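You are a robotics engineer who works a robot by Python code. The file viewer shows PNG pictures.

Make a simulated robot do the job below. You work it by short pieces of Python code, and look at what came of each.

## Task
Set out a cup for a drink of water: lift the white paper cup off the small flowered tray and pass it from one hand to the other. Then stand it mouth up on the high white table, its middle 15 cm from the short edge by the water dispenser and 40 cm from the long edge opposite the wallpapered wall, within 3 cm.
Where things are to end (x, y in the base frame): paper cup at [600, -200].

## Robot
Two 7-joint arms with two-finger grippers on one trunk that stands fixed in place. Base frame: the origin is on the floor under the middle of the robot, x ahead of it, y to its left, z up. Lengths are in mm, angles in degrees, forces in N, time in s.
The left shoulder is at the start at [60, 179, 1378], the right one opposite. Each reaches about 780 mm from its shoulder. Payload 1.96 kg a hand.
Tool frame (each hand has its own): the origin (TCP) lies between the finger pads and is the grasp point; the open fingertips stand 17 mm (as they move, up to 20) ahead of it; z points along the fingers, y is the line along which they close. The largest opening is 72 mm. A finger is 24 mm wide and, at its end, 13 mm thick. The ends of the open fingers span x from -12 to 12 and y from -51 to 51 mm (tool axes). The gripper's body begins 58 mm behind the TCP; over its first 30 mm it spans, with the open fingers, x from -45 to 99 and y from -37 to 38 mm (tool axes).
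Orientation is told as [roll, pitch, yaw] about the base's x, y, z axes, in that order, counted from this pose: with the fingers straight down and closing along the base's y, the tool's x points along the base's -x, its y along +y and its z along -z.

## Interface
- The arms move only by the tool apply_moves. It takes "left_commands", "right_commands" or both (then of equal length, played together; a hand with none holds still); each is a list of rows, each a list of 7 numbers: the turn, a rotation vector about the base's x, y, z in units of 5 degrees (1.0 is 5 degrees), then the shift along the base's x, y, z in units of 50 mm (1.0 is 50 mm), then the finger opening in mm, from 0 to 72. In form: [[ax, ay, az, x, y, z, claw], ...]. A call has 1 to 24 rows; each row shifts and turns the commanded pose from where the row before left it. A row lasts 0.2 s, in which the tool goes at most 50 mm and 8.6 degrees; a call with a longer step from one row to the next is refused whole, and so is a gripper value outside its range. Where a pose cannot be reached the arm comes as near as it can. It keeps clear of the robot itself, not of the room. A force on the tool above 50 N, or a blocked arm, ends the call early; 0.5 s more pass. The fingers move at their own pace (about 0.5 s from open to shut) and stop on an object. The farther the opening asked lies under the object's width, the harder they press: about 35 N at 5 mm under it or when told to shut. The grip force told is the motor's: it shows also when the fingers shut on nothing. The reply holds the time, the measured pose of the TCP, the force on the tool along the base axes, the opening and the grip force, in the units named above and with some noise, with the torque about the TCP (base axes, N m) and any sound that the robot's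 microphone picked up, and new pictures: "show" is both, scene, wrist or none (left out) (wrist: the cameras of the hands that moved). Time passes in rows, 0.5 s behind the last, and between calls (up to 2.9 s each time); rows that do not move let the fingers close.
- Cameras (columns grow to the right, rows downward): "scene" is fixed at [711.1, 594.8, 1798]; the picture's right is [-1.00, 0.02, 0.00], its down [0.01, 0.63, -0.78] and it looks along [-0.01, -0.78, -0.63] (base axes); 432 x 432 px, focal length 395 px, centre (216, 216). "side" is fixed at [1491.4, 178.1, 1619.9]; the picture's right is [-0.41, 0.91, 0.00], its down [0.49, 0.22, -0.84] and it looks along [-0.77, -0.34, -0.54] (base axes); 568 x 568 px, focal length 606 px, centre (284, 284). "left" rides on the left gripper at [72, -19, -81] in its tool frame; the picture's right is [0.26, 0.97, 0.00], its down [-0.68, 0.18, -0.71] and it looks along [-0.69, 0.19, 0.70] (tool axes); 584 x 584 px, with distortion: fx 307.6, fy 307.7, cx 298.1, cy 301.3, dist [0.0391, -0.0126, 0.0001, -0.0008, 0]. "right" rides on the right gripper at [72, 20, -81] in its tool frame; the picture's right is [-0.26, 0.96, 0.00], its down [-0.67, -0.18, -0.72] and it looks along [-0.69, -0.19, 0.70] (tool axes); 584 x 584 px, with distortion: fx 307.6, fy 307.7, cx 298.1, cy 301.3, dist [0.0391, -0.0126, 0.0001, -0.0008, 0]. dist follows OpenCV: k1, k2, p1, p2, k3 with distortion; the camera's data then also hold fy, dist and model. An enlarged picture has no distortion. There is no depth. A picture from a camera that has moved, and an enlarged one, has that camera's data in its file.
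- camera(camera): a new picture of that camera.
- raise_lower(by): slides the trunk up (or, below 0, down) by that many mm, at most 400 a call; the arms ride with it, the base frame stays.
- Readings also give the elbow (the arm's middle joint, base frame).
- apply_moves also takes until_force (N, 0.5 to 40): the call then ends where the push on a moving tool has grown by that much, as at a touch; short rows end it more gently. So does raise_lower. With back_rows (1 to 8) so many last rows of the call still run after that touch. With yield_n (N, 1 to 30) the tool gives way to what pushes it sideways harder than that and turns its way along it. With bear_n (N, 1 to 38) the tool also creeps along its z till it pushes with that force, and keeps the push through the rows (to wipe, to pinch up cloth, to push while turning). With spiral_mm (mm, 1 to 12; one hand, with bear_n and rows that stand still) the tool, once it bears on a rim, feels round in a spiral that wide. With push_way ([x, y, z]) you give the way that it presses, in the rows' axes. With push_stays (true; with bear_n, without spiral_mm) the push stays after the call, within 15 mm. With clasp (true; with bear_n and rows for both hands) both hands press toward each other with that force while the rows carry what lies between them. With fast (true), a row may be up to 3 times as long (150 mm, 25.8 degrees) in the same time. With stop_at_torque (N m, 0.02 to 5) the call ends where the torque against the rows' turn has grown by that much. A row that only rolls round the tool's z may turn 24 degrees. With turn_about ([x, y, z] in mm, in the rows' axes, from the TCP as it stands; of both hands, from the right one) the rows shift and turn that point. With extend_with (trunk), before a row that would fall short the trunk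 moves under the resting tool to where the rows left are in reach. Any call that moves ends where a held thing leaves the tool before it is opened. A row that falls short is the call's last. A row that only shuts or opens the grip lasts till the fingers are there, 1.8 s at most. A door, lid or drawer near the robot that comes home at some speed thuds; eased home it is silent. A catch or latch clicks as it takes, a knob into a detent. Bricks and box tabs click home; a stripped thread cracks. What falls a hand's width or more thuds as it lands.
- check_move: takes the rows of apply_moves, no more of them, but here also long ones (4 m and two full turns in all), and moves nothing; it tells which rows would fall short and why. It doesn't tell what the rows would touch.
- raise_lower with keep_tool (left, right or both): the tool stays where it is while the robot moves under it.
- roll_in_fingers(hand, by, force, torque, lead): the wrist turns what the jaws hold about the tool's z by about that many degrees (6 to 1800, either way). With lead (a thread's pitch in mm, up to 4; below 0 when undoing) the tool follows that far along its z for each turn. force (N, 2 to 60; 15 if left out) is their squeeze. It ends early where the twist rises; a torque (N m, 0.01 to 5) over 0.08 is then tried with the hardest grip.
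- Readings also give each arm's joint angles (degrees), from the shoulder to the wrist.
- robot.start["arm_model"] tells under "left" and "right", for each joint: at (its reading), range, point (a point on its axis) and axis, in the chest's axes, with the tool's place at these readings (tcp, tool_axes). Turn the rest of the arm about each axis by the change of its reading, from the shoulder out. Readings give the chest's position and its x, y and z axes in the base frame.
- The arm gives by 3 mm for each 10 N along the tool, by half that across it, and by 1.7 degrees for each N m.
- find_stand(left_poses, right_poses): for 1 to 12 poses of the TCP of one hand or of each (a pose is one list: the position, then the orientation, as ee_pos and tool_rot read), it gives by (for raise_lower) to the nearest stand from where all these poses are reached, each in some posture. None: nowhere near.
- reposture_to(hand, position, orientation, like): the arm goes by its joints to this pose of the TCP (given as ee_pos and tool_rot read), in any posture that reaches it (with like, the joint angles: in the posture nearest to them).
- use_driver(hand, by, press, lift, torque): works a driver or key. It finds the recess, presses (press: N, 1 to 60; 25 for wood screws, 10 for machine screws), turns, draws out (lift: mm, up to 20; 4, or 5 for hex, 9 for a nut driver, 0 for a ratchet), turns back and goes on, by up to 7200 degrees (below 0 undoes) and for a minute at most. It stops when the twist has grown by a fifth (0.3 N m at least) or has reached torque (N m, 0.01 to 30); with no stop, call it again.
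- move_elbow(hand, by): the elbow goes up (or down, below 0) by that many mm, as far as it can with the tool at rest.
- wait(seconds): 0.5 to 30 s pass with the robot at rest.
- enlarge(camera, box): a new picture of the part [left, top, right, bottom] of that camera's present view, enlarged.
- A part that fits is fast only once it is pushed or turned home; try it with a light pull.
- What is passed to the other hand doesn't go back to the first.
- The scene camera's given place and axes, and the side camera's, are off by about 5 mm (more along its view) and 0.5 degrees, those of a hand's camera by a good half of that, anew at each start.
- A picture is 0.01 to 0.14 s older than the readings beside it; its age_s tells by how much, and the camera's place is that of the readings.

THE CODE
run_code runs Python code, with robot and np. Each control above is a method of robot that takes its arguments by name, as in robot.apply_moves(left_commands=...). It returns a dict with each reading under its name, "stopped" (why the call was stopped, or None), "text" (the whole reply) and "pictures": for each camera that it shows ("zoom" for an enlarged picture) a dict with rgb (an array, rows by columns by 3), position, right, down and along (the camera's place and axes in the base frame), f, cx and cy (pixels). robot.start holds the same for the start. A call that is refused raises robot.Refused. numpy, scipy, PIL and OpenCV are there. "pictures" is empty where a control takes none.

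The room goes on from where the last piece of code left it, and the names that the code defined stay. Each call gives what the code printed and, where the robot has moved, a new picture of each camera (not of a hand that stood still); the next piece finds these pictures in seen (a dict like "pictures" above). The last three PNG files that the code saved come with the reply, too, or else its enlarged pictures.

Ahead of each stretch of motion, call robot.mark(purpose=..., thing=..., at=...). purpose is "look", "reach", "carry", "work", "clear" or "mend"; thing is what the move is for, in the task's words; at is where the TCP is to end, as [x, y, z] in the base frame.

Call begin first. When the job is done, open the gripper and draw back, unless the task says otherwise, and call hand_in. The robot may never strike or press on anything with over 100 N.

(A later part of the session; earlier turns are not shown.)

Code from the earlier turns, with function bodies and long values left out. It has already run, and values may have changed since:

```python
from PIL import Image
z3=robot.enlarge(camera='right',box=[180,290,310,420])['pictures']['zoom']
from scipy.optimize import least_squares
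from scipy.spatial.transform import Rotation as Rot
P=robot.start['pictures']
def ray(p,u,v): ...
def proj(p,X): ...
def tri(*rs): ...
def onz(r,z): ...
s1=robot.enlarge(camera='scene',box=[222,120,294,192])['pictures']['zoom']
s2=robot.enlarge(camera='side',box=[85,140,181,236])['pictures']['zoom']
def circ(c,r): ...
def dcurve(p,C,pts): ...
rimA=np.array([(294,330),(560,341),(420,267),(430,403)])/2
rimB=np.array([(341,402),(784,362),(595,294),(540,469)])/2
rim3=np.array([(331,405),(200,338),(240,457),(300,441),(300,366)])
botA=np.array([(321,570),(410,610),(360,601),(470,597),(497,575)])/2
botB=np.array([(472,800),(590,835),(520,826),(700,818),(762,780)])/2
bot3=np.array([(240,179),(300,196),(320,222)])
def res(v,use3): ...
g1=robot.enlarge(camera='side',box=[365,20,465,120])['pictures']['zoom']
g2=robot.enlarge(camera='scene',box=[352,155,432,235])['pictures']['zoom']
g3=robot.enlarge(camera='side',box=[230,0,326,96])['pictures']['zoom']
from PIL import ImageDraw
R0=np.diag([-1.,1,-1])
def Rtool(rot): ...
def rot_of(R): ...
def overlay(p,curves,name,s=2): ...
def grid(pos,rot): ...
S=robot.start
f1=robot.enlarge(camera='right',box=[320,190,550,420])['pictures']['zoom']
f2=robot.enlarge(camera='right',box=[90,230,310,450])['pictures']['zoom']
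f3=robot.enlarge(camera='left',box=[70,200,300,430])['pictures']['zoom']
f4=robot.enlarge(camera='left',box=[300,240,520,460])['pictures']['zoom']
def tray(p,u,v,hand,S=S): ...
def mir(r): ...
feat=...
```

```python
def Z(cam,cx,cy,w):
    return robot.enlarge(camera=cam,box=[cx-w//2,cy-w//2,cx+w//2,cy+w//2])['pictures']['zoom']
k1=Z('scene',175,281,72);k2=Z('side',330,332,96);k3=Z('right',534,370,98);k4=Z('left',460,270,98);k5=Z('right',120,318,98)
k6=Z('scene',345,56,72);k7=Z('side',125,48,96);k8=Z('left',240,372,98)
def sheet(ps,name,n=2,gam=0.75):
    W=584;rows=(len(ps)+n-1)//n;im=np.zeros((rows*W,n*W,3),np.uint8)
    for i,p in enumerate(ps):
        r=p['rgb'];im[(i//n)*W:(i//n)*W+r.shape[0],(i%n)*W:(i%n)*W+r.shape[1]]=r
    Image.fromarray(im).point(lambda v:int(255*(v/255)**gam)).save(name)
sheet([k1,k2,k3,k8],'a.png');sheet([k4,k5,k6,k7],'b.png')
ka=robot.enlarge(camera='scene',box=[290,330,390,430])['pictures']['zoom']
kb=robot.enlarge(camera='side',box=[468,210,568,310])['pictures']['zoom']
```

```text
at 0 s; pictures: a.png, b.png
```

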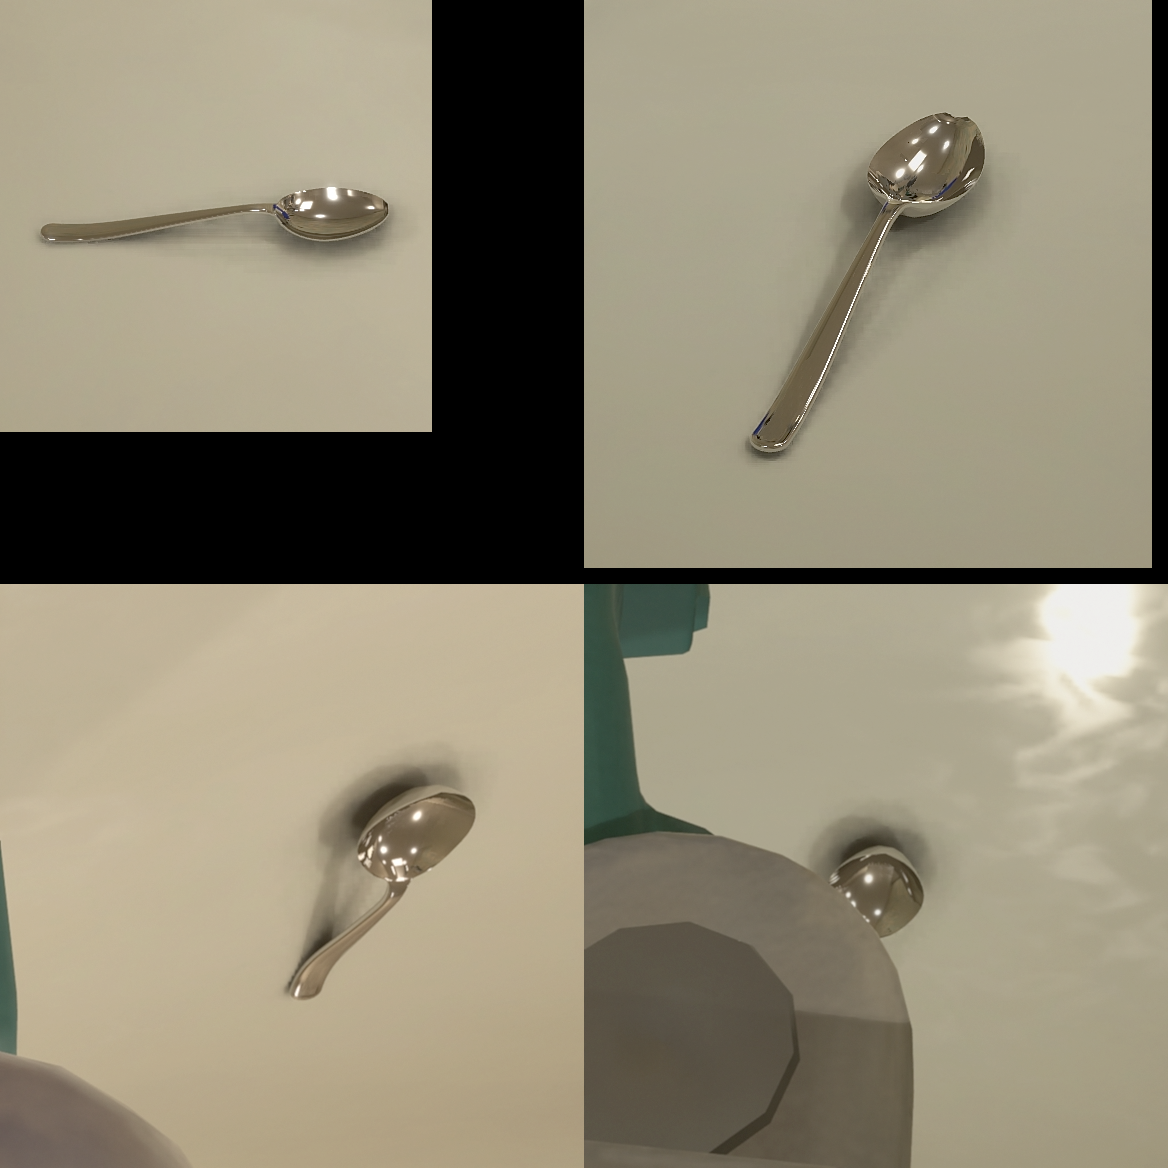

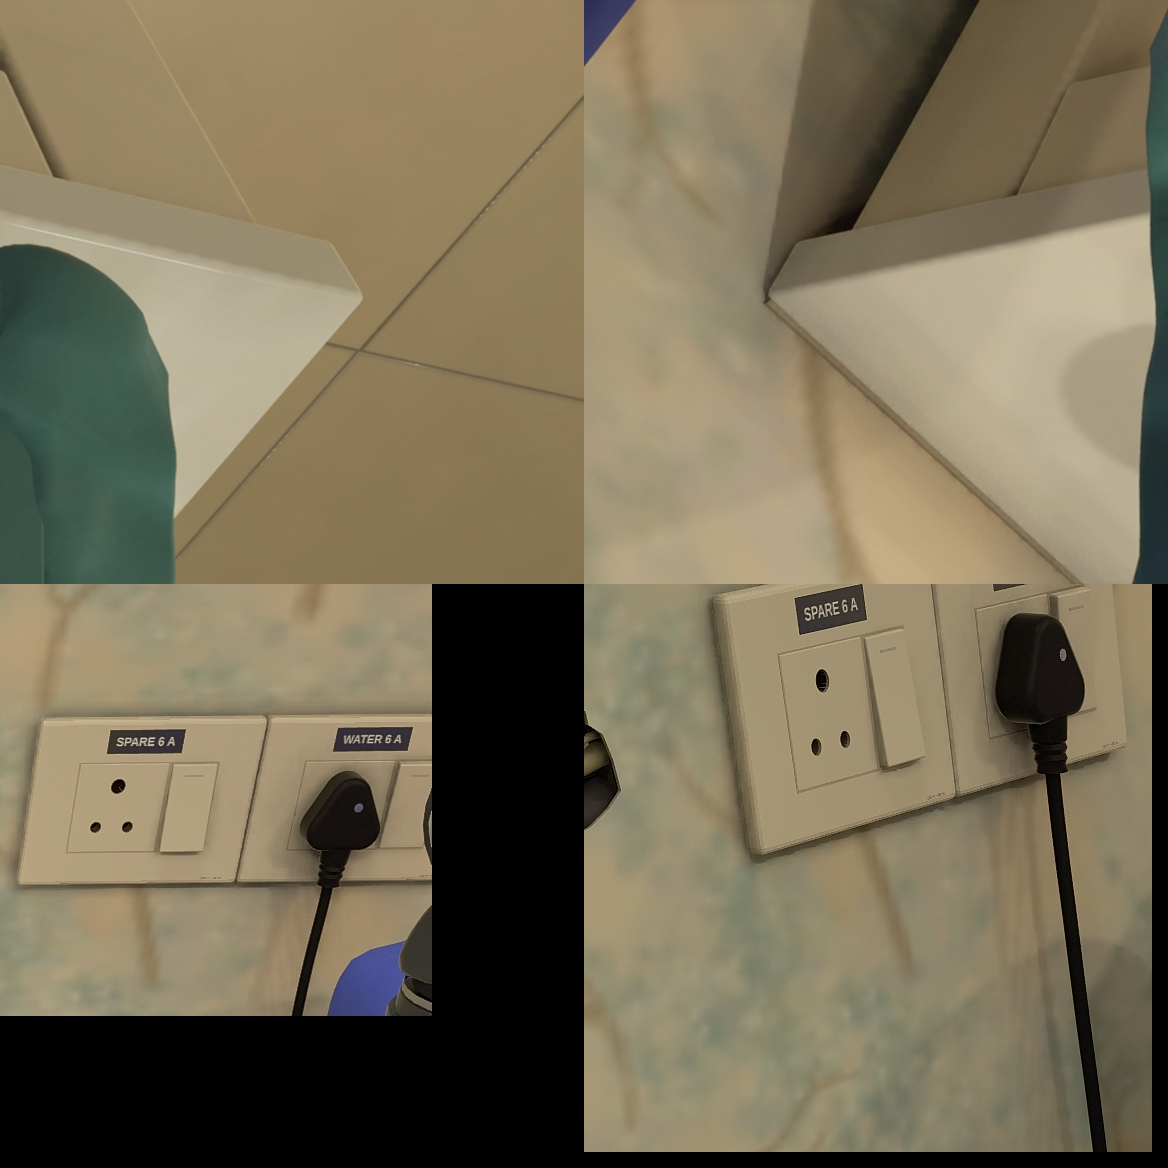

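```python
CAMS=['scene','side','left','right']
def corr(p,c):
    A=np.array([p['right'],p['down'],p['along']]).T
    q=dict(p);q['position']=np.array(p['position'])+A@c[:3]
    B=A@Rot.from_rotvec(np.radians(c[3:6])).as_matrix()
    q['right'],q['down'],q['along']=B.T;return q
W={ # world points
'near':[('scene',ka,253,210),('side',kb,349,285),('left',k4,364,298)],
'far':[('scene',s1,666/2,269/2),('side',s2,162/2,433/2),('right',k5,768-584,298)],
'green':[('scene',s1,533/2,620/2),('side',s2,872/2,738/2),('right',z3,298,155)],
'or':[('scene',s1,193/2,648/2),('side',s2,610/2,972/2),('right',z3,422,299)],
'neck':[('scene',k1,274,209),('side',k2,896-584,202),('right',k3,398,881-584)],
'end':[('scene',k1,41,234),('side',k2,767-584,448),('right',k3,302,998-584)],
'h1':[('scene',k6,118,786-584),('side',k7,822-584,680-584)],
'h2':[('scene',k6,127,827-584),('side',k7,845-584,739-584)],
'dot':[('scene',k6,359,807-584),('side',k7,1063-584,655-584)],
}
def hp(S,h): return (np.array(S[h+'_ee_pos']),Rtool(S[h+'_tool_rot']))
HL,HR=hp(S,'left'),hp(S,'right')
T={ # tool points: cam,pic,u,v,handpose,sx,sy
'pivot':[('right',f2,274,492,HR,1,-1),('right',f1,826-584,499,HR,1,1),('left',f3,335,1093-584,HL,1,-1),('left',f4,900-584,1075-584,HL,1,1),
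  ('side',g1,779/2,673/2,HL,-1,1),('side',g1,470/2,641/2,HL,-1,-1),('side',g3,671/2,548/2,HR,-1,1),('side',g3,412/2,526/2,HR,-1,-1),('scene',g2,487/2,438/2,HL,-1,1)],
'padback':[('right',f2,311,260,HR,1,-1),('right',f1,790-584,262,HR,1,1),('left',f3,358,847-584,HL,1,-1),('left',f4,846-584,840-584,HL,1,1),
  ('right',f2,364,322,HR,-1,-1),('right',f1,792-584,335,HR,-1,1),('left',f3,354,918-584,HL,-1,-1),('left',f4,798-584,900-584,HL,-1,1),
  ('side',g1,453/2,798/2,HL,1,-1),('side',g1,780/2,860/2,HL,-1,1),('side',g3,437/2,675/2,HR,1,-1),('side',g3,695/2,723/2,HR,-1,1),('scene',g2,454/2,576/2,HL,-1,1),('scene',g2,419/2,394/2,HL,1,-1)],
}
def ba(verbose=True):
    wk=list(W);tk=list(T)
    x0=np.r_[np.zeros(24),np.concatenate([tri(*[ray(p,u,v) for _,p,u,v in W[k]])[0] for k in wk]),np.concatenate([T0[k] for k in tk])]
    def f(x,show=False):
        C={c:x[6*i:6*i+6] for i,c in enumerate(CAMS)};r=[]
        for c in CAMS:
            s=1 if c in('scene','side') else .6
            r+=list(C[c]/(np.array([4,4,7,.4,.4,.4])*s))
        X={k:x[24+3*i:27+3*i] for i,k in enumerate(wk+tk)}
        for k in wk:
            for c,p,u,v in W[k]:
                e=proj(corr(p,C[c]),X[k])[0]-(u,v);r+=list(e/2)
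                if show:print(k,c,e.round(1))
        for k in tk:
            for c,p,u,v,H,sx,sy in T[k]:
                e=proj(corr(p,C[c]),H[0]+H[1]@(X[k]*(sx,sy,1)))[0]-(u,v);r+=list(e/3)
                if show:print(k,c,e.round(1))
        r.append((X['near'][2]-X['far'][2])/.5);r.append((X['near'][0]-X['far'][0])/3)
        return np.array(r)
    s=least_squares(f,x0,loss='soft_l1');x=s.x
    if verbose:f(x,True)
    return {c:x[6*i:6*i+6] for i,c in enumerate(CAMS)},{k:x[24+3*i:27+3*i] for i,k in enumerate(wk+tk)}
T0={'pivot':[10,25,-49],'padback':[7,28,-20]}
CC,XX=ba()
for k,v in {**CC,**XX}.items():print(k,v.round(2))
def res(v):
    x,y,zt,zb,rt,rb=v
    Tt=circ([x,y,zt],rt-1.5);B=circ([x,y,zb],rb)
    a,b,c=corr(s1,CC['scene']),corr(s2,CC['side']),corr(z3,CC['right'])
    return np.r_[sd(a,Tt,rimA)-1.5,sd(b,Tt,rimB)-1.5,sd(c,Tt,rim3)-1.5,sd(a,B,botA),sd(b,B,botB),sd(c,B,bot3)]
def sd(p,C,pts):
    q=proj(p,C);out=[]
    cen=q.mean(0)
    for t in pts:
        i=np.argmin(np.linalg.norm(q[:-1]-t,axis=1));tg=q[i+1]-q[i];n=np.array([tg[1],-tg[0]]);n/=np.linalg.norm(n)
        if n@(q[i]-cen)<0:n=-n
        out.append(n@(t-q[i])/p['f']*((C[i]-p['position'])@p['along']))
    return np.array(out)
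s=least_squares(res,[553,-575,1149,1074,37,26]);print(s.x.round(1),np.round(s.fun,1))
```

```text
near scene [-0.3  2.7]
near side [-0.8 -0.3]
near left [-0.1 -0.2]
far scene [-0.6 -1.2]
far side [ 0.3 -0.7]
far right [ 0.2 -0.1]
green scene [0.2 0.1]
green side [-1.2 -0.8]
green right [ 0.9 -0.9]
or scene [0.7 1.4]
or side [0.1 0.2]
or right [-0.5  1.3]
neck scene [-0.1  0.1]
neck side [ 1.4 -0.2]
neck right [-1.3  0.4]
end scene [ 0.7 -1.2]
end side [-0.6  0.8]
end right [ 1.3 -0.3]
h1 scene [-0.  -0.1]
h1 side [0.  0.1]
h2 scene [-0.  -0.2]
h2 side [0.1 0.1]
dot scene [0.1 0.8]
dot side [-0.2 -0.5]
pivot right [-0.6 -0.2]
pivot right [0.7 1.2]
pivot left [ 0.4 -2.3]
pivot left [-0.9  1.3]
pivot side [ 0.3 -1.1]
pivot side [-0.  -1.2]
pivot side [0.7 2.8]
pivot side [1.7 2. ]
pivot scene [-1.7 -1.5]
padback right [ 4.  -0.8]
padback right [-1.7 -1.2]
padback left [ 1.  -0.2]
padback left [1.2 0.2]
padback right [-2.3 -0.2]
padback right [0.1 0.8]
padback left [-2.5  0.7]
padback left [0.4 0.6]
padback side [ 0.  -0.6]
padback side [-0.3 -2.5]
padback side [0.  3.3]
padback side [-0.2  1. ]
padback scene [ 2.1 -1. ]
padback scene [-2.1  0. ]
scene [-1.09 -1.37  4.05 -0.08  0.16  0.44]
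side [ 1.71 -0.78  6.58 -0.06  0.21 -0.01]
left [-0.06 -0.41 -1.1   0.02 -0.01  0.06]
right [-1.5   0.14  0.39 -0.15  0.17  0.21]
near [ 450.39  201.68 1071.93]
far [ 450.55 -746.08 1071.77]
green [ 518.25 -536.86 1074.54]
or [ 614.58 -524.08 1074.46]
neck [ 775.07  -50.56 1084.24]
end [ 868.45  -49.29 1074.46]
h1 [ 314.02 -738.68 1396.79]
h2 [ 305.24 -738.56 1374.99]
dot [ 186.72 -718.59 1389.86]
pivot [  8.8  25.1 -49.9]
padback [  6.49  28.51 -20.64]
[ 549.6 -568.7 1148.3 1074.9   36.6   25.8] [-0.1  0.2 -0.  -0.   0.2  0.8  0.2 -0.   0.1 -0.  -0.1 -1.1 -0.8  0.5
  0.3  0.5 -0.7 -0.5 -0.1 -0.1 -0.3  0.2  0.5 -0.2 -0.1 -0. ]
at 0 s; pictures: none, as the robot has not moved
```

```python
CUP=np.array([549.6,-568.7,1074.9]);TZ=1071.8
sc,sdc,rc=corr(P['scene'],CC['scene']),corr(P['side'],CC['side']),corr(P['right'],CC['right'])
rs=[ray(sdc,194,50),ray(sdc,196,150),ray(sdc,313,50),ray(sdc,315,150),ray(sc,362,103),ray(sc,345,175),ray(rc,120,225),ray(rc,20,335)]
def ld(r,c): o,d=r;n=np.array([d[1],-d[0]]);n/=np.linalg.norm(n);return abs(n@(c-o[:2]))
s=least_squares(lambda v:[ld(r,v[:2])-v[2] for r in rs],[180,-520,140]);print('bottle',s.x,s.fun.round(1));BOT=s.x
# cup wall radius by height
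b=corr(s2,CC['side'])
for t in [(371,445),(410,585),(440,690),(468,790),(767,410),(767,520),(766,650),(765,760)]:
    o,d=ray(b,t[0]/2,t[1]/2);k=(CUP[:2]-o[:2])@d[:2]/(d[:2]@d[:2]);print(t,'h',round((o+k*d)[2]-CUP[2],1),'r',round(ld((o,d),CUP[:2]),1))
# tray rim
a=corr(s1,CC['scene']);c=corr(z3,CC['right'])
for z in (1082,1086,1090):
    print(z,[onz(ray(a,u/2,v/2),z).round()[:2] for u,v in[(300,675),(560,650),(690,560)]],[onz(ray(b,u/2,v/2),z).round()[:2] for u,v in[(700,962),(950,818),(1088,665),(950,565)]],[onz(ray(c,u,v),z).round()[:2] for u,v in[(250,97),(400,150),(480,285)]])
def Rap(az,pit):
    az,pit=np.radians([az,pit]);z=np.array([np.cos(az)*np.cos(pit),np.sin(az)*np.cos(pit),-np.sin(pit)])
    x=np.array([np.cos(az)*np.sin(pit),np.sin(az)*np.sin(pit),np.cos(pit)]);return np.c_[x,np.cross(z,x),z]
for az in(-30,-45,-60,-75):
    R=Rap(az,15);print(az,rot_of(R).round(1),np.degrees(Rot.from_matrix(R@R0.T).magnitude()),robot.find_stand(right_poses=[list(CUP+[0,0,55]-8*R[:,2])+list(rot_of(R))])['text'])
```

```text
bottle [  91.71418137 -517.1825187   151.13721391] [-7.5  6.5 -6.   6.3  1.1  0.7  1.  -2.2]
(371, 445) h 65.3 r 33.0
(410, 585) h 39.2 r 30.2
(440, 690) h 19.2 r 27.9
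(468, 790) h -0.2 r 25.7
(767, 410) h 64.8 r 33.5
(767, 520) h 44.7 r 31.2
(766, 650) h 20.4 r 28.2
(765, 760) h -0.5 r 25.7
1082 [array([ 588., -499.]), array([ 515., -510.]), array([ 472., -555.])] [array([ 618., -503.]), array([ 554., -496.]), array([ 490., -508.]), array([ 462., -555.])] [array([ 479., -537.]), array([ 517., -499.]), array([ 600., -496.])]
1086 [array([ 588., -493.]), array([ 516., -503.]), array([ 473., -549.])] [array([ 624., -498.]), array([ 561., -491.]), array([ 498., -503.]), array([ 470., -550.])] [array([ 475., -535.]), array([ 513., -497.]), array([ 595., -494.])]
1090 [array([ 589., -487.]), array([ 517., -497.]), array([ 475., -542.])] [array([ 631., -493.]), array([ 568., -486.]), array([ 505., -498.]), array([ 478., -545.])] [array([ 471., -533.]), array([ 508., -495.]), array([ 589., -492.])]
-30 [  0.  75. 150.] 156.30178473408097 by: -100.0
-45 [ -0.  75. 135.] 144.6517048889842 by: -100.0
-60 [ -0.  75. 120.] 133.25883042570723 by: -100.0
-75 [  0.  75. 105.] 122.2418119651448 by: -200.0
at 0 s; pictures: scene, side
```

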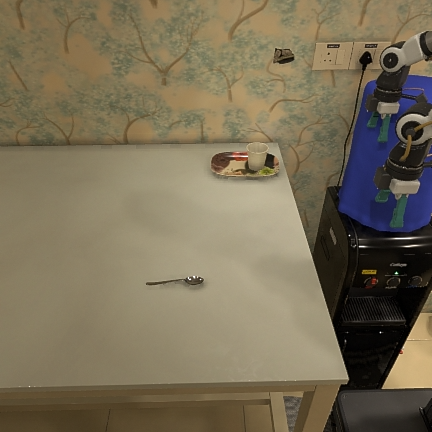

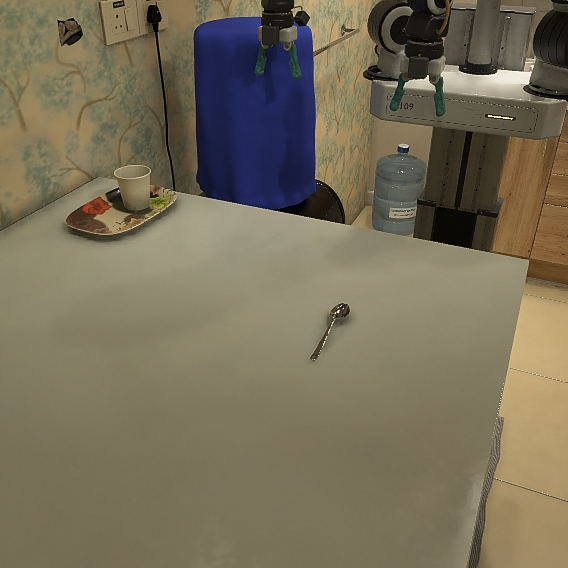

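```python
AM=S['arm_model']
def rodr(a,t):
    K=np.array([[0,-a[2],a[1]],[a[2],0,-a[0]],[-a[1],a[0],0]]);return np.eye(3)+np.sin(t)*K+(1-np.cos(t))*K@K
AX={h:np.array(AM[h]['axis'])/np.linalg.norm(AM[h]['axis'],axis=1)[:,None] for h in AM};PT={h:np.array(AM[h]['point']) for h in AM}
CH=np.array(S['chest position']);CA=np.array(S['chest axes']).T
def fk(h,q,dz=0):
    R=CA.copy();t=CH+[0,0,dz];pts=[];axs=[]
    for i in range(7):
        p=PT[h][i];pts.append(R@p+t);axs.append(R@AX[h][i])
        Ri=rodr(AX[h][i],np.radians(q[i]-AM[h]['at'][i]));t=t+R@(p-Ri@p);R=R@Ri
    return R@AM[h]['tcp']+t,R@np.array(AM[h]['tool_axes']).T,np.array(pts),np.array(axs)
def ik(h,pos,R,q0,dz=0,it=80,m=2):
    lo,hi=np.array(AM[h]['range']).T;lo=lo+m;hi=hi-m;q=np.clip(np.array(q0,float),lo,hi)
    for _ in range(it):
        p,Rc,pts,axs=fk(h,q,dz)
        e=np.r_[(pos-p)/300,Rot.from_matrix(R@Rc.T).as_rotvec()]
        if np.linalg.norm(e)<1e-3:break
        J=np.r_[np.cross(axs,p-pts).T/300,axs.T]
        for k in range(3):
            dq=np.degrees(J.T@np.linalg.solve(J@J.T+1e-3*np.eye(6),e))
            bad=((q<=lo)&(dq<0))|((q>=hi)&(dq>0))
            if not bad.any():break
            J[:,bad]=0
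        dq*=min(1,15/max(1e-9,np.abs(dq).max()));q=np.clip(q+dq,lo,hi)
    return q,np.linalg.norm(e)
rng=np.random.default_rng(0)
def fam(h,pos,R,dz=0,n=40):
    lo,hi=np.array(AM[h]['range']).T;out=[]
    for i in range(n):
        q0=np.array(AM[h]['at']);q0[4:]=rng.uniform(lo,hi)[4:];q0[:3]+=rng.normal(0,25,3)
        q,e=ik(h,pos,R,q0,dz)
        if e<2e-3:out.append(q)
    return sorted(out,key=lambda q:(q[6]>0,q[4]))
np.set_printoptions(suppress=True,linewidth=170)
for dz in(0,-100):
  for az in(-15,-30,-45,-60,-75):
    R=Rap(az,15);F=fam('right',CUP+[0,0,55]-8*R[:,2],R,dz,24)
    print(dz,az,len(F))
    for q in F[::max(1,len(F)//4)]:print('   ',q.round(),fk('right',q,dz)[2][3].round())
```

```text
0 -15 22
    [  94.  114.   82.   77. -157.    3. -135.] [  78. -423. 1262.]
    [  28.   77.  -28.   77.  -29.  -60. -141.] [ 290. -319. 1411.]
    [ 82.  88.  51.  77. -65. -23. 170.] [ 123. -442. 1364.]
    [ 82.  88.  51.  77. -65. -23. 170.] [ 123. -442. 1365.]
    [ 70.  78.  31.  77. 122.  35.   4.] [ 169. -425. 1407.]
0 -30 23
    [  40.   69.   -3.   83.  -15.  -49. -170.] [ 261. -349. 1442.]
    [  16.   77.  -36.   83.   -5.  -53. -142.] [ 314. -269. 1409.]
    [ 55.  71.  16.  83. 160.  45.  -6.] [ 221. -389. 1435.]
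    [ 69.  77.  35.  83. -23. -40. 156.] [ 176. -421. 1410.]
    [ 58.  72.  21.  83. -21. -44. 170.] [ 211. -398. 1431.]
0 -45 23
    [  22.   71.  -18.   84.   16.  -45. -170.] [ 303. -286. 1434.]
    [  87.  128.   92.   84.  162.   43. -104.] [ 106. -389. 1213.]
    [  14.   75.  -29.   84. -162.   43.   20.] [ 317. -257. 1421.]
    [  13.   75.  -30.   84. -162.   43.   21.] [ 318. -254. 1420.]
    [ 61.  76.  33.  84.   3. -51. 146.] [ 207. -403. 1415.]
0 -60 23
    [  25.   71.   -7.   78. -138.   47.  -15.] [ 301. -293. 1431.]
    [  -0.   83.  -43.   78.   55.  -29. -170.] [ 331. -200. 1386.]
    [ 76. 112.  79.  78. -10. -65.  99.] [ 153. -409. 1270.]
    [ 49.  75.  27.  78.  27. -59. 143.] [ 248. -370. 1416.]
    [ 19.  72. -14.  78.  45. -44. 169.] [ 309. -274. 1428.]
0 -75 17
    [  24.   76.   -2.   67. -113.   53.  -34.] [ 307. -288. 1409.]
    [-11. 104. -71.  67. -17.  17. -62.] [ 321. -158. 1303.]
    [ -14.  112.  -83.   67. -159.  -18.   92.] [ 309. -153. 1271.]
    [ 37.  78.  18.  67.  52. -63. 139.] [ 284. -331. 1402.]
    [-11. 103. -71.  67. 162. -17. 119.] [ 321. -158. 1304.]
-100 -15 24
    [  96.   95.   78.   88. -162.    8. -111.] [  68. -448. 1248.]
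    [  40.   55.  -10.   87.  -45.  -50. -147.] [ 240. -338. 1404.]
    [ 85.  72.  53.  88. -55. -19. 170.] [ 109. -437. 1342.]
    [ 94.  89.  73.  88. -11.  -8. 104.] [  73. -449. 1270.]
-100 -30 22
    [  87.  136.  117.   93. -162.   39. -158.] [ 100. -373. 1094.]
    [  87.  136.  117.   93. -162.   39. -158.] [ 100. -373. 1094.]
    [  43.   52.    1.   93.  -18.  -41. -170.] [ 231. -336. 1418.]
    [ 54.  53.  14.  93. 162.  39.  -1.] [ 206. -362. 1414.]
    [ 73.  61.  40.  93. -14. -34. 153.] [ 155. -409. 1384.]
-100 -45 16
    [  -3.   69.  -52.   94.    7.  -35. -134.] [ 320. -191. 1356.]
    [  19.   54.  -22.   94.   12.  -38. -169.] [ 281. -266. 1410.]
    [ 86.  91.  75.  94.   5. -51.  97.] [ 112. -444. 1263.]
    [ 39.  52.   3.  94.  13. -41. 169.] [ 243. -321. 1418.]
-100 -60 22
    [  47.   57.   23.   89. -143.   53.  -39.] [ 235. -347. 1399.]
    [  -7.   71.  -53.   89.   45.  -20. -162.] [ 324. -171. 1345.]
    [  -4.   67.  -47.   89.   47.  -24. -170.] [ 319. -184. 1360.]
    [ 65.  68.  49.  89.  26. -62. 124.] [ 193. -401. 1356.]
    [ 12.  57. -24.  89.  48. -35. 169.] [ 296. -240. 1397.]
-100 -75 21
    [  14.   61.  -17.   78. -101.   43.  -38.] [ 302. -246. 1382.]
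    [ -18.  111.  -97.   78.   69.   23. -135.] [ 312. -134. 1184.]
    [ -17.   97.  -81.   78. -151.  -14.   70.] [ 325. -131. 1238.]
    [ 31.  59.   8.  78.  65. -56. 137.] [ 277. -301. 1386.]
    [-15.  88. -71.  78. 162. -13. 106.] [ 330. -139. 1275.]
at 0 s; pictures: none, as the robot has not moved
```

```python
def Rz(a): return Rot.from_euler('z',a,degrees=True).as_matrix()
def rows_from(p0,R0_,poses):
    out=[];p,R=np.array(p0,float),R0_
    for q,Q,g in poses:
        out.append([*(np.degrees(Rot.from_matrix(Q@R.T).as_rotvec())/5),*((q-p)/50),float(g)]);p,R=q,Q
    return [[float(v) for v in r] for r in out]
def stat(rows):
    a=np.array(rows);return (np.linalg.norm(a[:,:3],axis=1)*5).round(1),(np.linalg.norm(a[:,3:6],axis=1)*50).round(0)
def prof(n,a=3,b=3):
    v=np.ones(n)
    for i in range(a):v[i]=(i+1)/(a+1)
    for i in range(b):v[-1-i]=min(v[-1-i],(i+1)/(b+1))
    return np.cumsum(v)/v.sum()
def bez(Ps,t):
    Ps=[np.array(p,float) for p in Ps]
    while len(Ps)>1:Ps=[a*(1-t)+b*t for a,b in zip(Ps,Ps[1:])]
    return Ps[0]
def spheres(h,p,R):
    sy=1 if h=='right' else -1
    L=[((0,44,8),13),((0,-44,8),13),((0,36,-22),10),((0,-36,-22),10),((0,0,-73),43),((-35,0,-73),22),((80,22*sy,-90),28),((0,0,-115),42),((0,0,-150),48),((0,0,-188),58)]
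    return [(p+R@np.array(c),r) for c,r in L]
def cbot(c,r):
    dr=np.linalg.norm(c[:2]-BOT[:2])-155;dz=c[2]-1385
    return (np.hypot(max(dr,0),max(dz,0)) if max(dr,dz)>0 else max(dr,dz))-r
print('bottle top',[ (lambda r:(r[0]+r[1]*((BOT[:2]-r[0][:2])@r[1][:2]/(r[1][:2]@r[1][:2])+k))[2])(ray(sdc,255,17)) for k in(0,120)])
RG=Rap(-30,15);H1=55;C1=9
G=CUP+[0,0,H1]-C1*RG[:,2];PRE=G-55*RG[:,2]
p0,Rs=HR;w0=p0-188*Rs[:,2];w1=PRE-188*RG[:,2]
poses=[];q=np.array(S['right_joint angles'])
tt=prof(24,4,2)
for i,t in enumerate(tt):
    R=Rap(-30,90-75*t)@Rz(150*(1-t));u=prof(24,2,3)[i]
    w=bez([w0,w0+[170,50,-10],w1+[15,45,90],w1],u);p=w+188*R[:,2];poses.append((p,R,72))
    q,e=ik('right',p,R,q);pts=fk('right',q)[2]
    sp=spheres('right',p,R)+[(pts[3]*(1-k)+pts[5]*k,55) for k in(0,.3,.6)]
    print(i,p.round(),q.round(),round(e,3),pts[3].round(),'bot',round(min(cbot(*s) for s in sp)),'low',round(min(c[2]-r for c,r in sp)))
rows=rows_from(p0,Rs,poses);print(stat(rows))
ck=robot.check_move(right_commands=rows);print({k:v for k,v in ck.items() if k!='pictures'})
qR=q
for X,az in(((510,-200),80),((510,-200),70),((500,-150),85),((490,-230),70)):
    c=np.array([*X,1160]);R=Rap(az,15);q,e=ik('right',c+[0,0,55]-9*R[:,2],R,[30,60,-10,100,-70,-90,-120])
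    R=Rap(az-180,27);q2,e2=ik('left',c+[0,0,22]-9*R[:,2],R,[-30,60,-10,100,70,-60,120])
    print(X,az,q.round(),round(e,3),q2.round(),round(e2,3))
```

```text
bottle top [np.float64(1378.2839966795118), np.float64(1360.0959415916393)]
0 [ 262. -379. 1304.] [ 55.  -5.  10. 131.   1.  53. -48.] 0.001 [  70. -182. 1650.] bot 0 low 1283
1 [ 280. -378. 1302.] [ 54.  -3.  11. 130.   1.  51. -48.] 0.0 [  76. -188. 1649.] bot 6 low 1280
2 [ 305. -376. 1298.] [ 52.  -0.  13. 128.   1.  48. -49.] 0.0 [  86. -197. 1648.] bot 16 low 1275
3 [ 330. -378. 1292.] [ 51.   3.  14. 126.   0.  44. -51.] 0.0 [  96. -207. 1646.] bot 24 low 1267
4 [ 354. -382. 1285.] [ 50.   6.  15. 124.  -1.  40. -56.] 0.0 [ 106. -217. 1643.] bot 31 low 1258
5 [ 376. -387. 1277.] [ 49.   9.  16. 123.  -3.  34. -60.] 0.0 [ 116. -227. 1639.] bot 39 low 1247
6 [ 395. -392. 1268.] [ 49.  12.  17. 121.  -5.  29. -65.] 0.0 [ 126. -237. 1635.] bot 48 low 1235
7 [ 412. -399. 1258.] [ 48.  15.  17. 120.  -8.  24. -69.] 0.0 [ 136. -247. 1630.] bot 57 low 1223
8 [ 427. -407. 1248.] [ 48.  18.  17. 119. -12.  18. -72.] 0.0 [ 146. -257. 1624.] bot 67 low 1210
9 [ 439. -416. 1238.] [ 46.  21.  15. 119. -17.  13. -75.] 0.0 [ 156. -265. 1617.] bot 77 low 1197
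10 [ 450. -425. 1228.] [ 44.  24.  12. 118. -23.   7. -77.] 0.0 [ 168. -270. 1610.] bot 87 low 1184
11 [ 460. -434. 1217.] [ 39.  27.   6. 117. -27.   0. -79.] 0.0 [ 182. -272. 1602.] bot 83 low 1172
12 [ 468. -444. 1206.] [ 33.  30.  -1. 116. -30.  -6. -81.] 0.0 [ 199. -268. 1593.] bot 79 low 1161
13 [ 474. -454. 1196.] [ 27.  34.  -9. 115. -30. -14. -86.] 0.0 [ 218. -263. 1583.] bot 77 low 1150
14 [ 479. -465. 1186.] [ 22.  38. -15. 114. -29. -20. -92.] 0.0 [ 235. -259. 1570.] bot 75 low 1141
15 [ 484. -475. 1177.] [ 19.  43. -20. 113. -27. -27. -98.] 0.0 [ 251. -256. 1555.] bot 74 low 1133
16 [ 487. -485. 1169.] [  17.   47.  -24.  111.  -24.  -33. -105.] 0.0 [ 266. -254. 1539.] bot 72 low 1127
17 [ 489. -496. 1161.] [  15.   52.  -27.  109.  -21.  -39. -111.] 0.0 [ 279. -252. 1521.] bot 67 low 1122
18 [ 491. -506. 1154.] [  14.   56.  -30.  108.  -18.  -45. -117.] 0.0 [ 290. -251. 1503.] bot 61 low 1119
19 [ 492. -515. 1149.] [  13.   61.  -32.  106.  -15.  -50. -123.] 0.0 [ 300. -250. 1485.] bot 55 low 1118
20 [ 493. -524. 1145.] [  12.   65.  -34.  103.  -12.  -54. -129.] 0.0 [ 307. -250. 1466.] bot 50 low 1118
21 [ 495. -531. 1145.] [  11.   69.  -36.  102.   -8.  -58. -135.] 0.0 [ 313. -247. 1451.] bot 47 low 1113
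22 [ 496. -536. 1146.] [  10.   71.  -38.  101.   -6.  -61. -139.] 0.0 [ 316. -246. 1441.] bot 45 low 1111
23 [ 496. -538. 1146.] [  10.   72.  -38.  100.   -5.  -62. -142.] 0.0 [ 317. -245. 1436.] bot 44 low 1110
(array([1.7, 3.2, 4.8, 6.4, 8. , 8. , 8. , 8. , 8. , 8. , 8. , 8. , 8. , 8. , 8. , 8. , 8. , 8. , 8. , 8. , 8. , 8. , 5.3, 2.7]), array([10., 19., 26., 25., 25., 23., 22., 21., 19., 19., 18., 17., 16., 16., 15., 15., 14., 13., 12., 11., 10.,  7.,  5.,  2.]))
{'stopped': None, 'text': 'every row is in reach', 'every row is in reach': ''}
(510, -200) 80 [  14.   60.  -17.   84. -100.  -97. -147.] 0.0 [ 11. 109.  97.  63. -53.  53. 109.] 0.0
(510, -200) 70 [  14.   55.  -17.   94.  -94.  -91. -149.] 0.0 [ 2. 83. 54. 57. 11. 53. 77.] 0.08
(500, -150) 85 [   9.   57.  -16.   88. -101.  -95. -148.] 0.0 [ 26. 109.  92.  80. -56.  47. 116.] 0.0
(490, -230) 70 [  17.   55.  -19.   95.  -96.  -95. -151.] 0.0 [-1. 88. 62. 54. -0. 53. 83.] 0.022
at 0 s; pictures: scene, side
```

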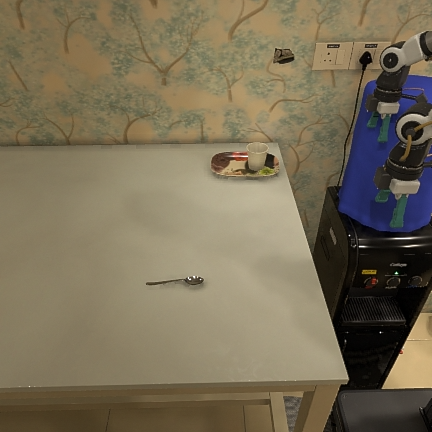

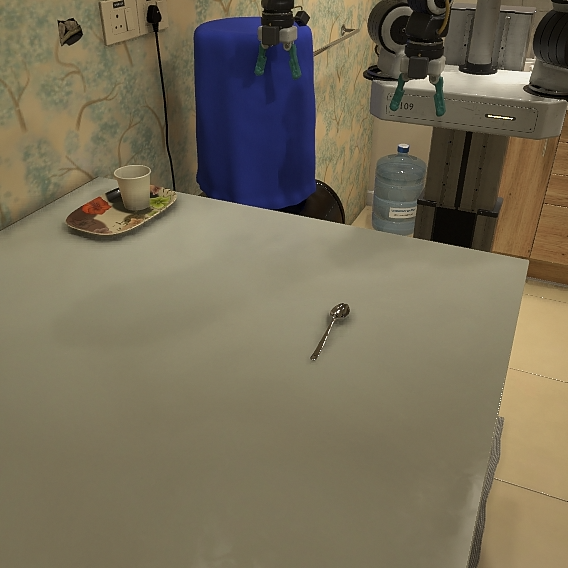

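```python
H2=22;C2=9;PL=27
def chk(**k):
    try: return robot.check_move(**k)['text']
    except robot.Refused as e: return 'REF '+str(e)
def lpath(c,azL,azP,n=10):
    R=Rap(azL,PL);g=c+[0,0,H2]-C2*R[:,2];pre=g-60*R[:,2];out=[]
    w0=HL[0]-188*HL[1][:,2];w1=pre-188*R[:,2]
    for t in np.linspace(0,1,n+1)[1:]:
        Q=Rap(azL,90-(90-PL)*t)@Rz((azL+180)*(1-t));out.append((w0+(w1-w0)*t+188*Q[:,2],Q,72))
    out.append((g,R,72))
    tg=np.array([600,-200,TZ])
    for t in(.25,.5,.75,1):
        Q=Rap(azL+(azP-azL)*t,PL);out.append((c+(tg-c)*t+[0,0,H2]-C2*Q[:,2],Q,72))
    out.append((out[-1][0]-80*Q[:,2],Q,72))
    return out
for c,azL,azP in(((500,-170,1160),-92,-70),((500,-200,1150),-90,-70),((480,-220,1150),-90,-70),((500,-200,1150),-85,-70)):
    L=lpath(np.array(c,float),azL,azP);q=np.array(S['left_joint angles']);print(c,azL,azP)
    for p,R,g in L:
        q,e=ik('left',p,R,q);print('  ',p.round(),q.round(),round(e,3),fk('left',q)[2][3].round())
    R=Rap(azL+180,15);q,e=ik('right',np.array(c)+[0,0,55]-9*R[:,2],R,[30,60,-10,100,-70,-90,-120]);print(' right',q.round(),e)
    q,e=ik('right',np.array(c)+[0,0,55]-70*R[:,2],R,q);print(' right back',q.round(),e)
    print(chk(left_commands=rows_from(*HL,L)))
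```

```text
(500, -170, 1160) -92 -70
   [ 353.  -63. 1274.] [-36.  15.   1. 114.   7.  48.  42.] 0.0 [ 142.  119. 1630.]
   [ 370.  -72. 1259.] [-33.  18.   1. 113.  15.  43.  41.] 0.0 [ 158.  115. 1623.]
   [ 386.  -80. 1247.] [-29.  22.   3. 112.  25.  40.  40.] 0.0 [ 176.  114. 1615.]
   [ 402.  -88. 1237.] [-25.  26.   5. 110.  34.  38.  37.] 0.0 [ 195.  115. 1606.]
   [ 419.  -95. 1229.] [-20.  30.   7. 107.  44.  38.  36.] 0.0 [ 214.  120. 1594.]
   [ 435. -101. 1222.] [-16.  35.   9. 104.  52.  39.  35.] 0.0 [ 233.  125. 1581.]
   [ 452. -105. 1218.] [-12.  39.  11. 101.  58.  41.  36.] 0.0 [ 251.  132. 1566.]
   [ 469. -108. 1215.] [-9. 44. 13. 97. 64. 45. 38.] 0.0 [ 267.  139. 1549.]
   [ 485. -109. 1213.] [-7. 49. 14. 92. 68. 49. 42.] 0.0 [ 282.  146. 1531.]
   [ 502. -109. 1213.] [-3. 54. 17. 87. 69. 53. 48.] 0.0 [ 297.  159. 1510.]
   [ 500. -162. 1186.] [-9. 61. 18. 80. 71. 48. 49.] 0.0 [ 307.  132. 1481.]
   [ 525. -169. 1164.] [-10.  66.  19.  75.  74.  44.  49.] 0.0 [ 315.  126. 1457.]
   [ 549. -177. 1142.] [-11.  72.  19.  68.  76.  40.  50.] 0.0 [ 320.  119. 1431.]
   [ 573. -185. 1120.] [-13.  78.  19.  60.  79.  36.  51.] 0.0 [ 322.  109. 1401.]
   [ 597. -192. 1098.] [-16.  86.  18.  48.  80.  33.  55.] 0.001 [ 319.   96. 1366.]
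   [ 573. -125. 1134.] [-3. 71. 23. 75. 86. 33. 40.] 0.001 [ 324.  155. 1438.]
 right [  11.   60.  -16.   83. -104.  -99. -147.] 2.971560716038373e-05
 right back [  17.   62.  -19.   76. -107. -106. -145.] 0.00030090678959345733
every row is in reach
(500, -200, 1150) -90 -70
   [ 353.  -66. 1273.] [-36.  15.   1. 114.   6.  47.  42.] 0.0 [ 143.  118. 1629.]
   [ 369.  -78. 1257.] [-34.  19.   1. 113.  15.  42.  43.] 0.0 [ 160.  113. 1622.]
   [ 386.  -89. 1244.] [-30.  23.   3. 111.  24.  38.  42.] 0.0 [ 177.  110. 1613.]
   [ 402. -100. 1233.] [-26.  27.   5. 109.  34.  36.  40.] 0.0 [ 197.  111. 1603.]
   [ 418. -110. 1224.] [-21.  31.   8. 106.  43.  35.  38.] 0.0 [ 217.  114. 1590.]
   [ 435. -119. 1216.] [-17.  36.  11. 103.  52.  35.  37.] 0.0 [ 237.  120. 1576.]
   [ 451. -126. 1211.] [-13.  41.  14. 100.  59.  37.  37.] 0.0 [ 255.  127. 1560.]
   [ 467. -132. 1207.] [-10.  46.  16.  96.  65.  40.  39.] 0.0 [ 272.  134. 1542.]
   [ 484. -136. 1204.] [-7. 51. 17. 91. 69. 44. 43.] 0.0 [ 287.  140. 1523.]
   [ 500. -139. 1203.] [-6. 56. 18. 86. 72. 48. 48.] 0.0 [ 300.  146. 1502.]
   [ 500. -192. 1176.] [-12.  64.  19.  78.  73.  44.  49.] 0.0 [ 309.  116. 1469.]
   [ 524. -192. 1157.] [-12.  68.  19.  72.  76.  41.  49.] 0.0 [ 315.  114. 1447.]
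   [ 549. -192. 1137.] [-13.  73.  19.  66.  78.  38.  50.] 0.0 [ 319.  110. 1423.]
   [ 573. -192. 1117.] [-14.  79.  19.  58.  79.  35.  51.] 0.0 [ 321.  104. 1397.]
   [ 597. -192. 1098.] [-16.  86.  18.  48.  80.  33.  55.] 0.0 [ 318.   95. 1366.]
   [ 573. -125. 1134.] [-3. 70. 22. 75. 86. 34. 39.] 0.001 [ 324.  154. 1438.]
 right [  14.   65.  -17.   76. -107. -103. -147.] 4.838927854819627e-05
 right back [  21.   68.  -19.   66. -108. -110. -144.] 0.0004729616185429625
every row is in reach
(480, -220, 1150) -90 -70
   [ 351.  -68. 1273.] [-37.  15.   1. 114.   6.  47.  43.] 0.0 [ 143.  117. 1630.]
   [ 365.  -82. 1257.] [-34.  19.   2. 113.  14.  42.  44.] 0.0 [ 158.  112. 1623.]
   [ 380.  -95. 1244.] [-31.  23.   3. 111.  24.  38.  43.] 0.0 [ 175.  109. 1614.]
   [ 394. -108. 1233.] [-27.  27.   6. 110.  34.  35.  41.] 0.0 [ 194.  108. 1604.]
   [ 408. -120. 1224.] [-22.  31.   9. 107.  44.  33.  39.] 0.0 [ 213.  111. 1592.]
   [ 423. -131. 1216.] [-18.  35.  13. 105.  52.  33.  38.] 0.0 [ 233.  117. 1578.]
   [ 437. -140. 1211.] [-14.  40.  16. 102.  60.  34.  37.] 0.0 [ 252.  123. 1563.]
   [ 451. -148. 1207.] [-11.  45.  18.  98.  67.  37.  38.] 0.0 [ 269.  130. 1546.]
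   [ 466. -154. 1204.] [-8. 50. 20. 94. 71. 40. 41.] 0.0 [ 283.  136. 1527.]
   [ 480. -159. 1203.] [-6. 55. 21. 90. 75. 44. 45.] 0.0 [ 296.  142. 1508.]
   [ 480. -212. 1176.] [-13.  63.  22.  81.  76.  40.  47.] 0.0 [ 306.  111. 1473.]
   [ 509. -207. 1157.] [-13.  68.  21.  75.  78.  38.  47.] 0.0 [ 313.  110. 1451.]
   [ 539. -202. 1137.] [-13.  73.  21.  68.  79.  36.  48.] 0.0 [ 318.  108. 1426.]
   [ 568. -197. 1117.] [-14.  79.  20.  59.  80.  34.  50.] 0.0 [ 320.  103. 1399.]
   [ 597. -192. 1098.] [-16.  86.  18.  48.  80.  33.  55.] 0.001 [ 319.   95. 1366.]
   [ 573. -125. 1134.] [-3. 70. 23. 75. 86. 33. 39.] 0.001 [ 324.  154. 1438.]
 right [  16.   64.  -19.   79. -109. -105. -150.] 0.0001561848689813157
 right back [  22.   67.  -21.   68. -111. -112. -147.] 0.000473000298741055
every row is in reach
(500, -200, 1150) -85 -70
   [ 353.  -66. 1273.] [-37.  15.   1. 114.   6.  47.  43.] 0.0 [ 142.  118. 1630.]
   [ 369.  -78. 1257.] [-34.  18.   1. 113.  14.  41.  44.] 0.0 [ 157.  113. 1623.]
   [ 385.  -89. 1244.] [-31.  22.   3. 112.  24.  36.  44.] 0.0 [ 174.  111. 1615.]
   [ 401. -100. 1233.] [-26.  26.   6. 111.  34.  33.  42.] 0.0 [ 192.  111. 1606.]
   [ 417. -110. 1224.] [-21.  30.   9. 109.  44.  31.  39.] 0.0 [ 212.  116. 1594.]
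   [ 433. -119. 1216.] [-16.  35.  13. 106.  54.  31.  37.] 0.0 [ 232.  123. 1581.]
   [ 448. -127. 1211.] [-11.  39.  17. 103.  63.  32.  36.] 0.0 [ 251.  132. 1566.]
   [ 464. -132. 1207.] [ -8.  44.  19. 100.  69.  34.  36.] 0.0 [ 268.  141. 1549.]
   [ 479. -137. 1204.] [-5. 49. 21. 96. 74. 38. 39.] 0.0 [ 283.  148. 1530.]
   [ 495. -139. 1203.] [-3. 54. 22. 92. 78. 42. 43.] 0.0 [ 296.  155. 1511.]
   [ 499. -192. 1176.] [-10.  62.  23.  82.  79.  38.  45.] 0.0 [ 308.  125. 1475.]
   [ 524. -192. 1157.] [-10.  67.  22.  76.  80.  36.  45.] 0.0 [ 315.  120. 1452.]
   [ 548. -192. 1137.] [-12.  73.  21.  69.  81.  35.  47.] 0.0 [ 320.  114. 1427.]
   [ 573. -192. 1117.] [-13.  79.  20.  60.  81.  34.  50.] 0.0 [ 321.  106. 1399.]
   [ 597. -192. 1098.] [-16.  86.  18.  48.  80.  33.  55.] 0.001 [ 319.   96. 1366.]
   [ 573. -125. 1134.] [-3. 71. 23. 75. 86. 33. 40.] 0.001 [ 324.  155. 1438.]
 right [  14.   67.  -17.   70. -109. -106. -146.] 0.00010240940323479988
 right back [  22.   72.  -17.   57. -111. -113. -141.] 1.8951960835681288e-05
every row is in reach
at 0 s; pictures: scene, side
```

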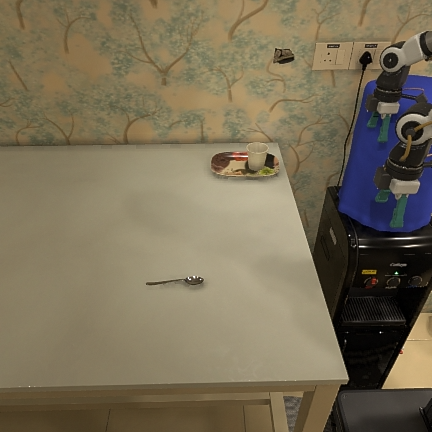

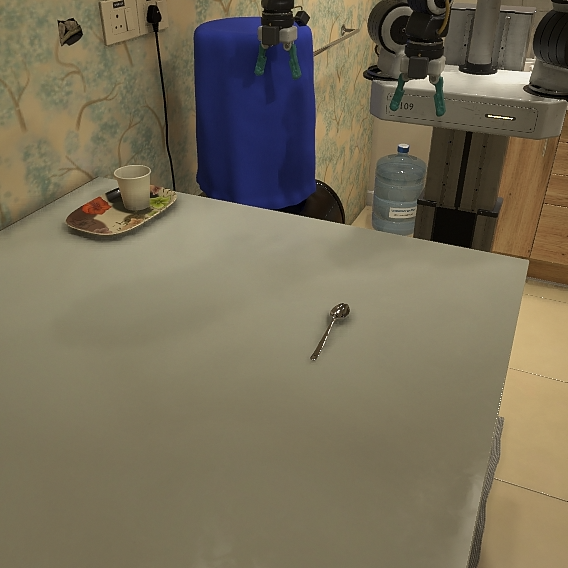

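```python
HO=np.array([500,-190,1150.]);AZR=88
L=poses[1::2]+[(G,RG,72),(G+[0,0,50],RG,72)]
for t in np.linspace(0,1,7)[1:]:
    Q=Rap(-30+(AZR+30)*t,15);c=CUP+[0,0,50]+(HO-CUP-[0,0,50])*t;L.append((c+[0,0,H1]-C1*Q[:,2],Q,72))
L.append((L[-1][0]-70*Q[:,2],Q,72))
print(chk(right_commands=rows_from(*HR,L)))
for a in(-25,-45,-70,-100,-140,200,290,330):
    print(a,chk(right_commands=rows_from(*HR,poses[1::2]+[(PRE,RG@Rz(a*k/3),72) for k in(1,2,3)])))
```

```text
every row is in reach
-25 every row is in reach
-45 every row is in reach
-70 right hand would fall short: row 15 (row 15: the arm would meet the other arm; short by 1.0 mm and 8.0 degrees; another posture of the arm reaches the last pose; with extend_with the robot looks for a place from which the rows are in reach)
-100 right hand would fall short: row 15 (row 15: the arm would meet the other arm; short by 0.0 mm and 36.0 degrees; another posture of the arm reaches the last pose; with extend_with the robot looks for a place from which the rows are in reach)
-140 right hand would fall short: row 14, 15 (row 14: the arm would meet the other arm; short by 1.0 mm and 31.0 degrees; another posture of the arm reaches the last pose; with extend_with the robot looks for a place from which the rows are in reach)
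200 every row is in reach
290 every row is in reach
330 every row is in reach
at 0 s; pictures: scene, side
```

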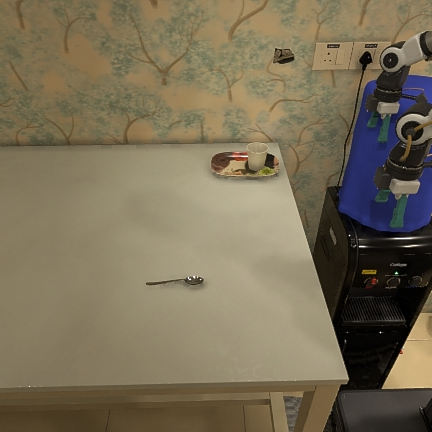

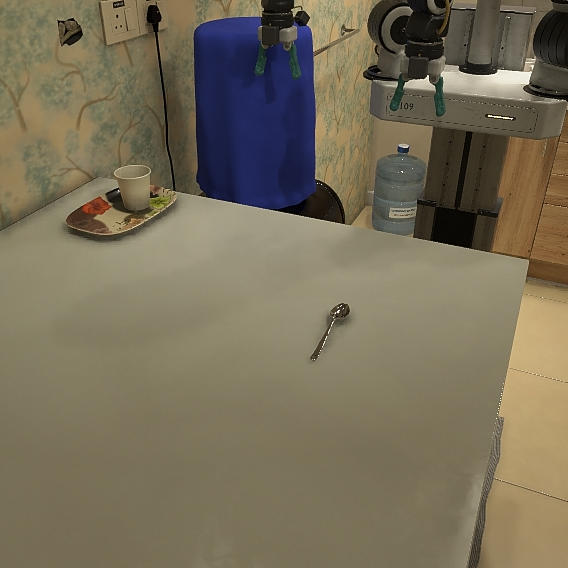

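```python
robot.mark(purpose='reach',thing='white paper cup',at=[float(v) for v in G.round()])
r=robot.apply_moves(right_commands=rows,show='none');print(r['text'])
cmd={'right':(PRE,RG),'left':HL};print(PRE,rot_of(RG))
```

```text
time_s: 5.5
left_ee_pos: [337.1, -53.3, 1291.3]
left_tool_rot: [0.0, 0.1, 0.0]
left_contact_force: [0.5, 0.9, -1.1]
left_moment: [-0.02, -0.02, 0.0]
left_grip_width: 72.1
left_gripper_force: 0.1
left_joint angles: [-38.4, 11.1, 1.7, 115.1, -0.4, 53.8, 40.3]
left_elbow: [125.0, 124.1, 1637.5]
right_ee_pos: [496.4, -539.9, 1147.6]
right_tool_rot: [0.4, 74.7, 150.5]
right_contact_force: [0.7, -0.4, 0.2]
right_moment: [0.02, 0.02, 0.03]
right_grip_width: 72.0
right_gripper_force: 0.1
right_joint angles: [11.1, 70.4, -37.2, 101.0, -5.6, -62.0, -142.8]
right_elbow: [314.2, -249.7, 1442.3]
right joints allow a turn about the tool's z of: [360.0, -60.0]
trunk travel left (down, up): [-923.0, 67.0]
chest position: [2.8, -1.0, 1378.1]
chest axes: [[1.0, 0.0, -0.0017], [0.0, 1.0, 0.0012], [0.0017, -0.0012, 1.0]]
[ 496.06295656 -537.79037356 1146.46441889] [  0.  75. 150.]
at 5 s; pictures: scene, right, side
```

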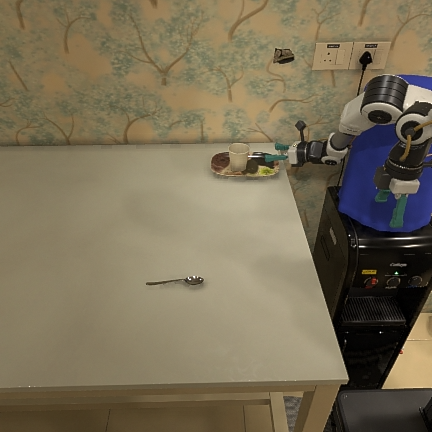

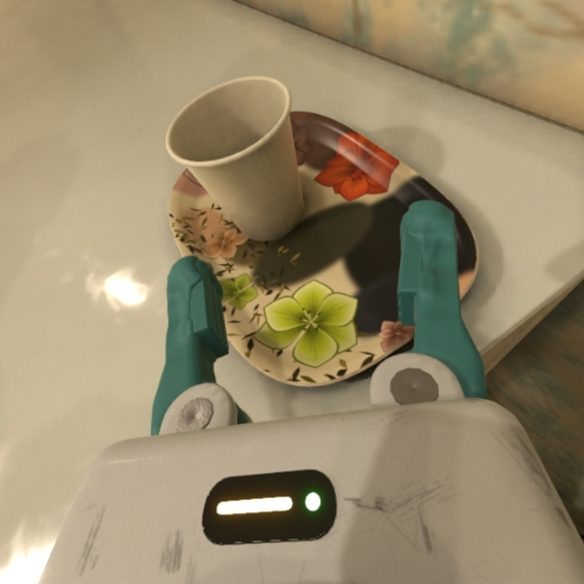

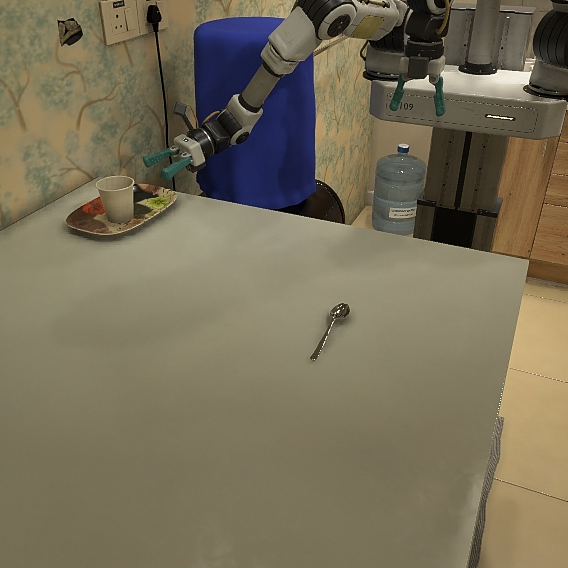

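```python
s1=robot.enlarge(camera='scene',box=[212,120,284,192])['pictures']['zoom']
s2=robot.enlarge(camera='side',box=[75,145,171,241])['pictures']['zoom']
rr=robot.enlarge(camera='right',box=[130,60,330,260]);s3=rr['pictures']['zoom'];print(rr['text'])
for nm,p in (('a',s1),('b',s2),('c',s3)): overlay(p,[],nm+'.png')
```

```text
2.95 times; it has an f, cx and cy of its own
at 5 s; pictures: a.png, b.png, c.png
```

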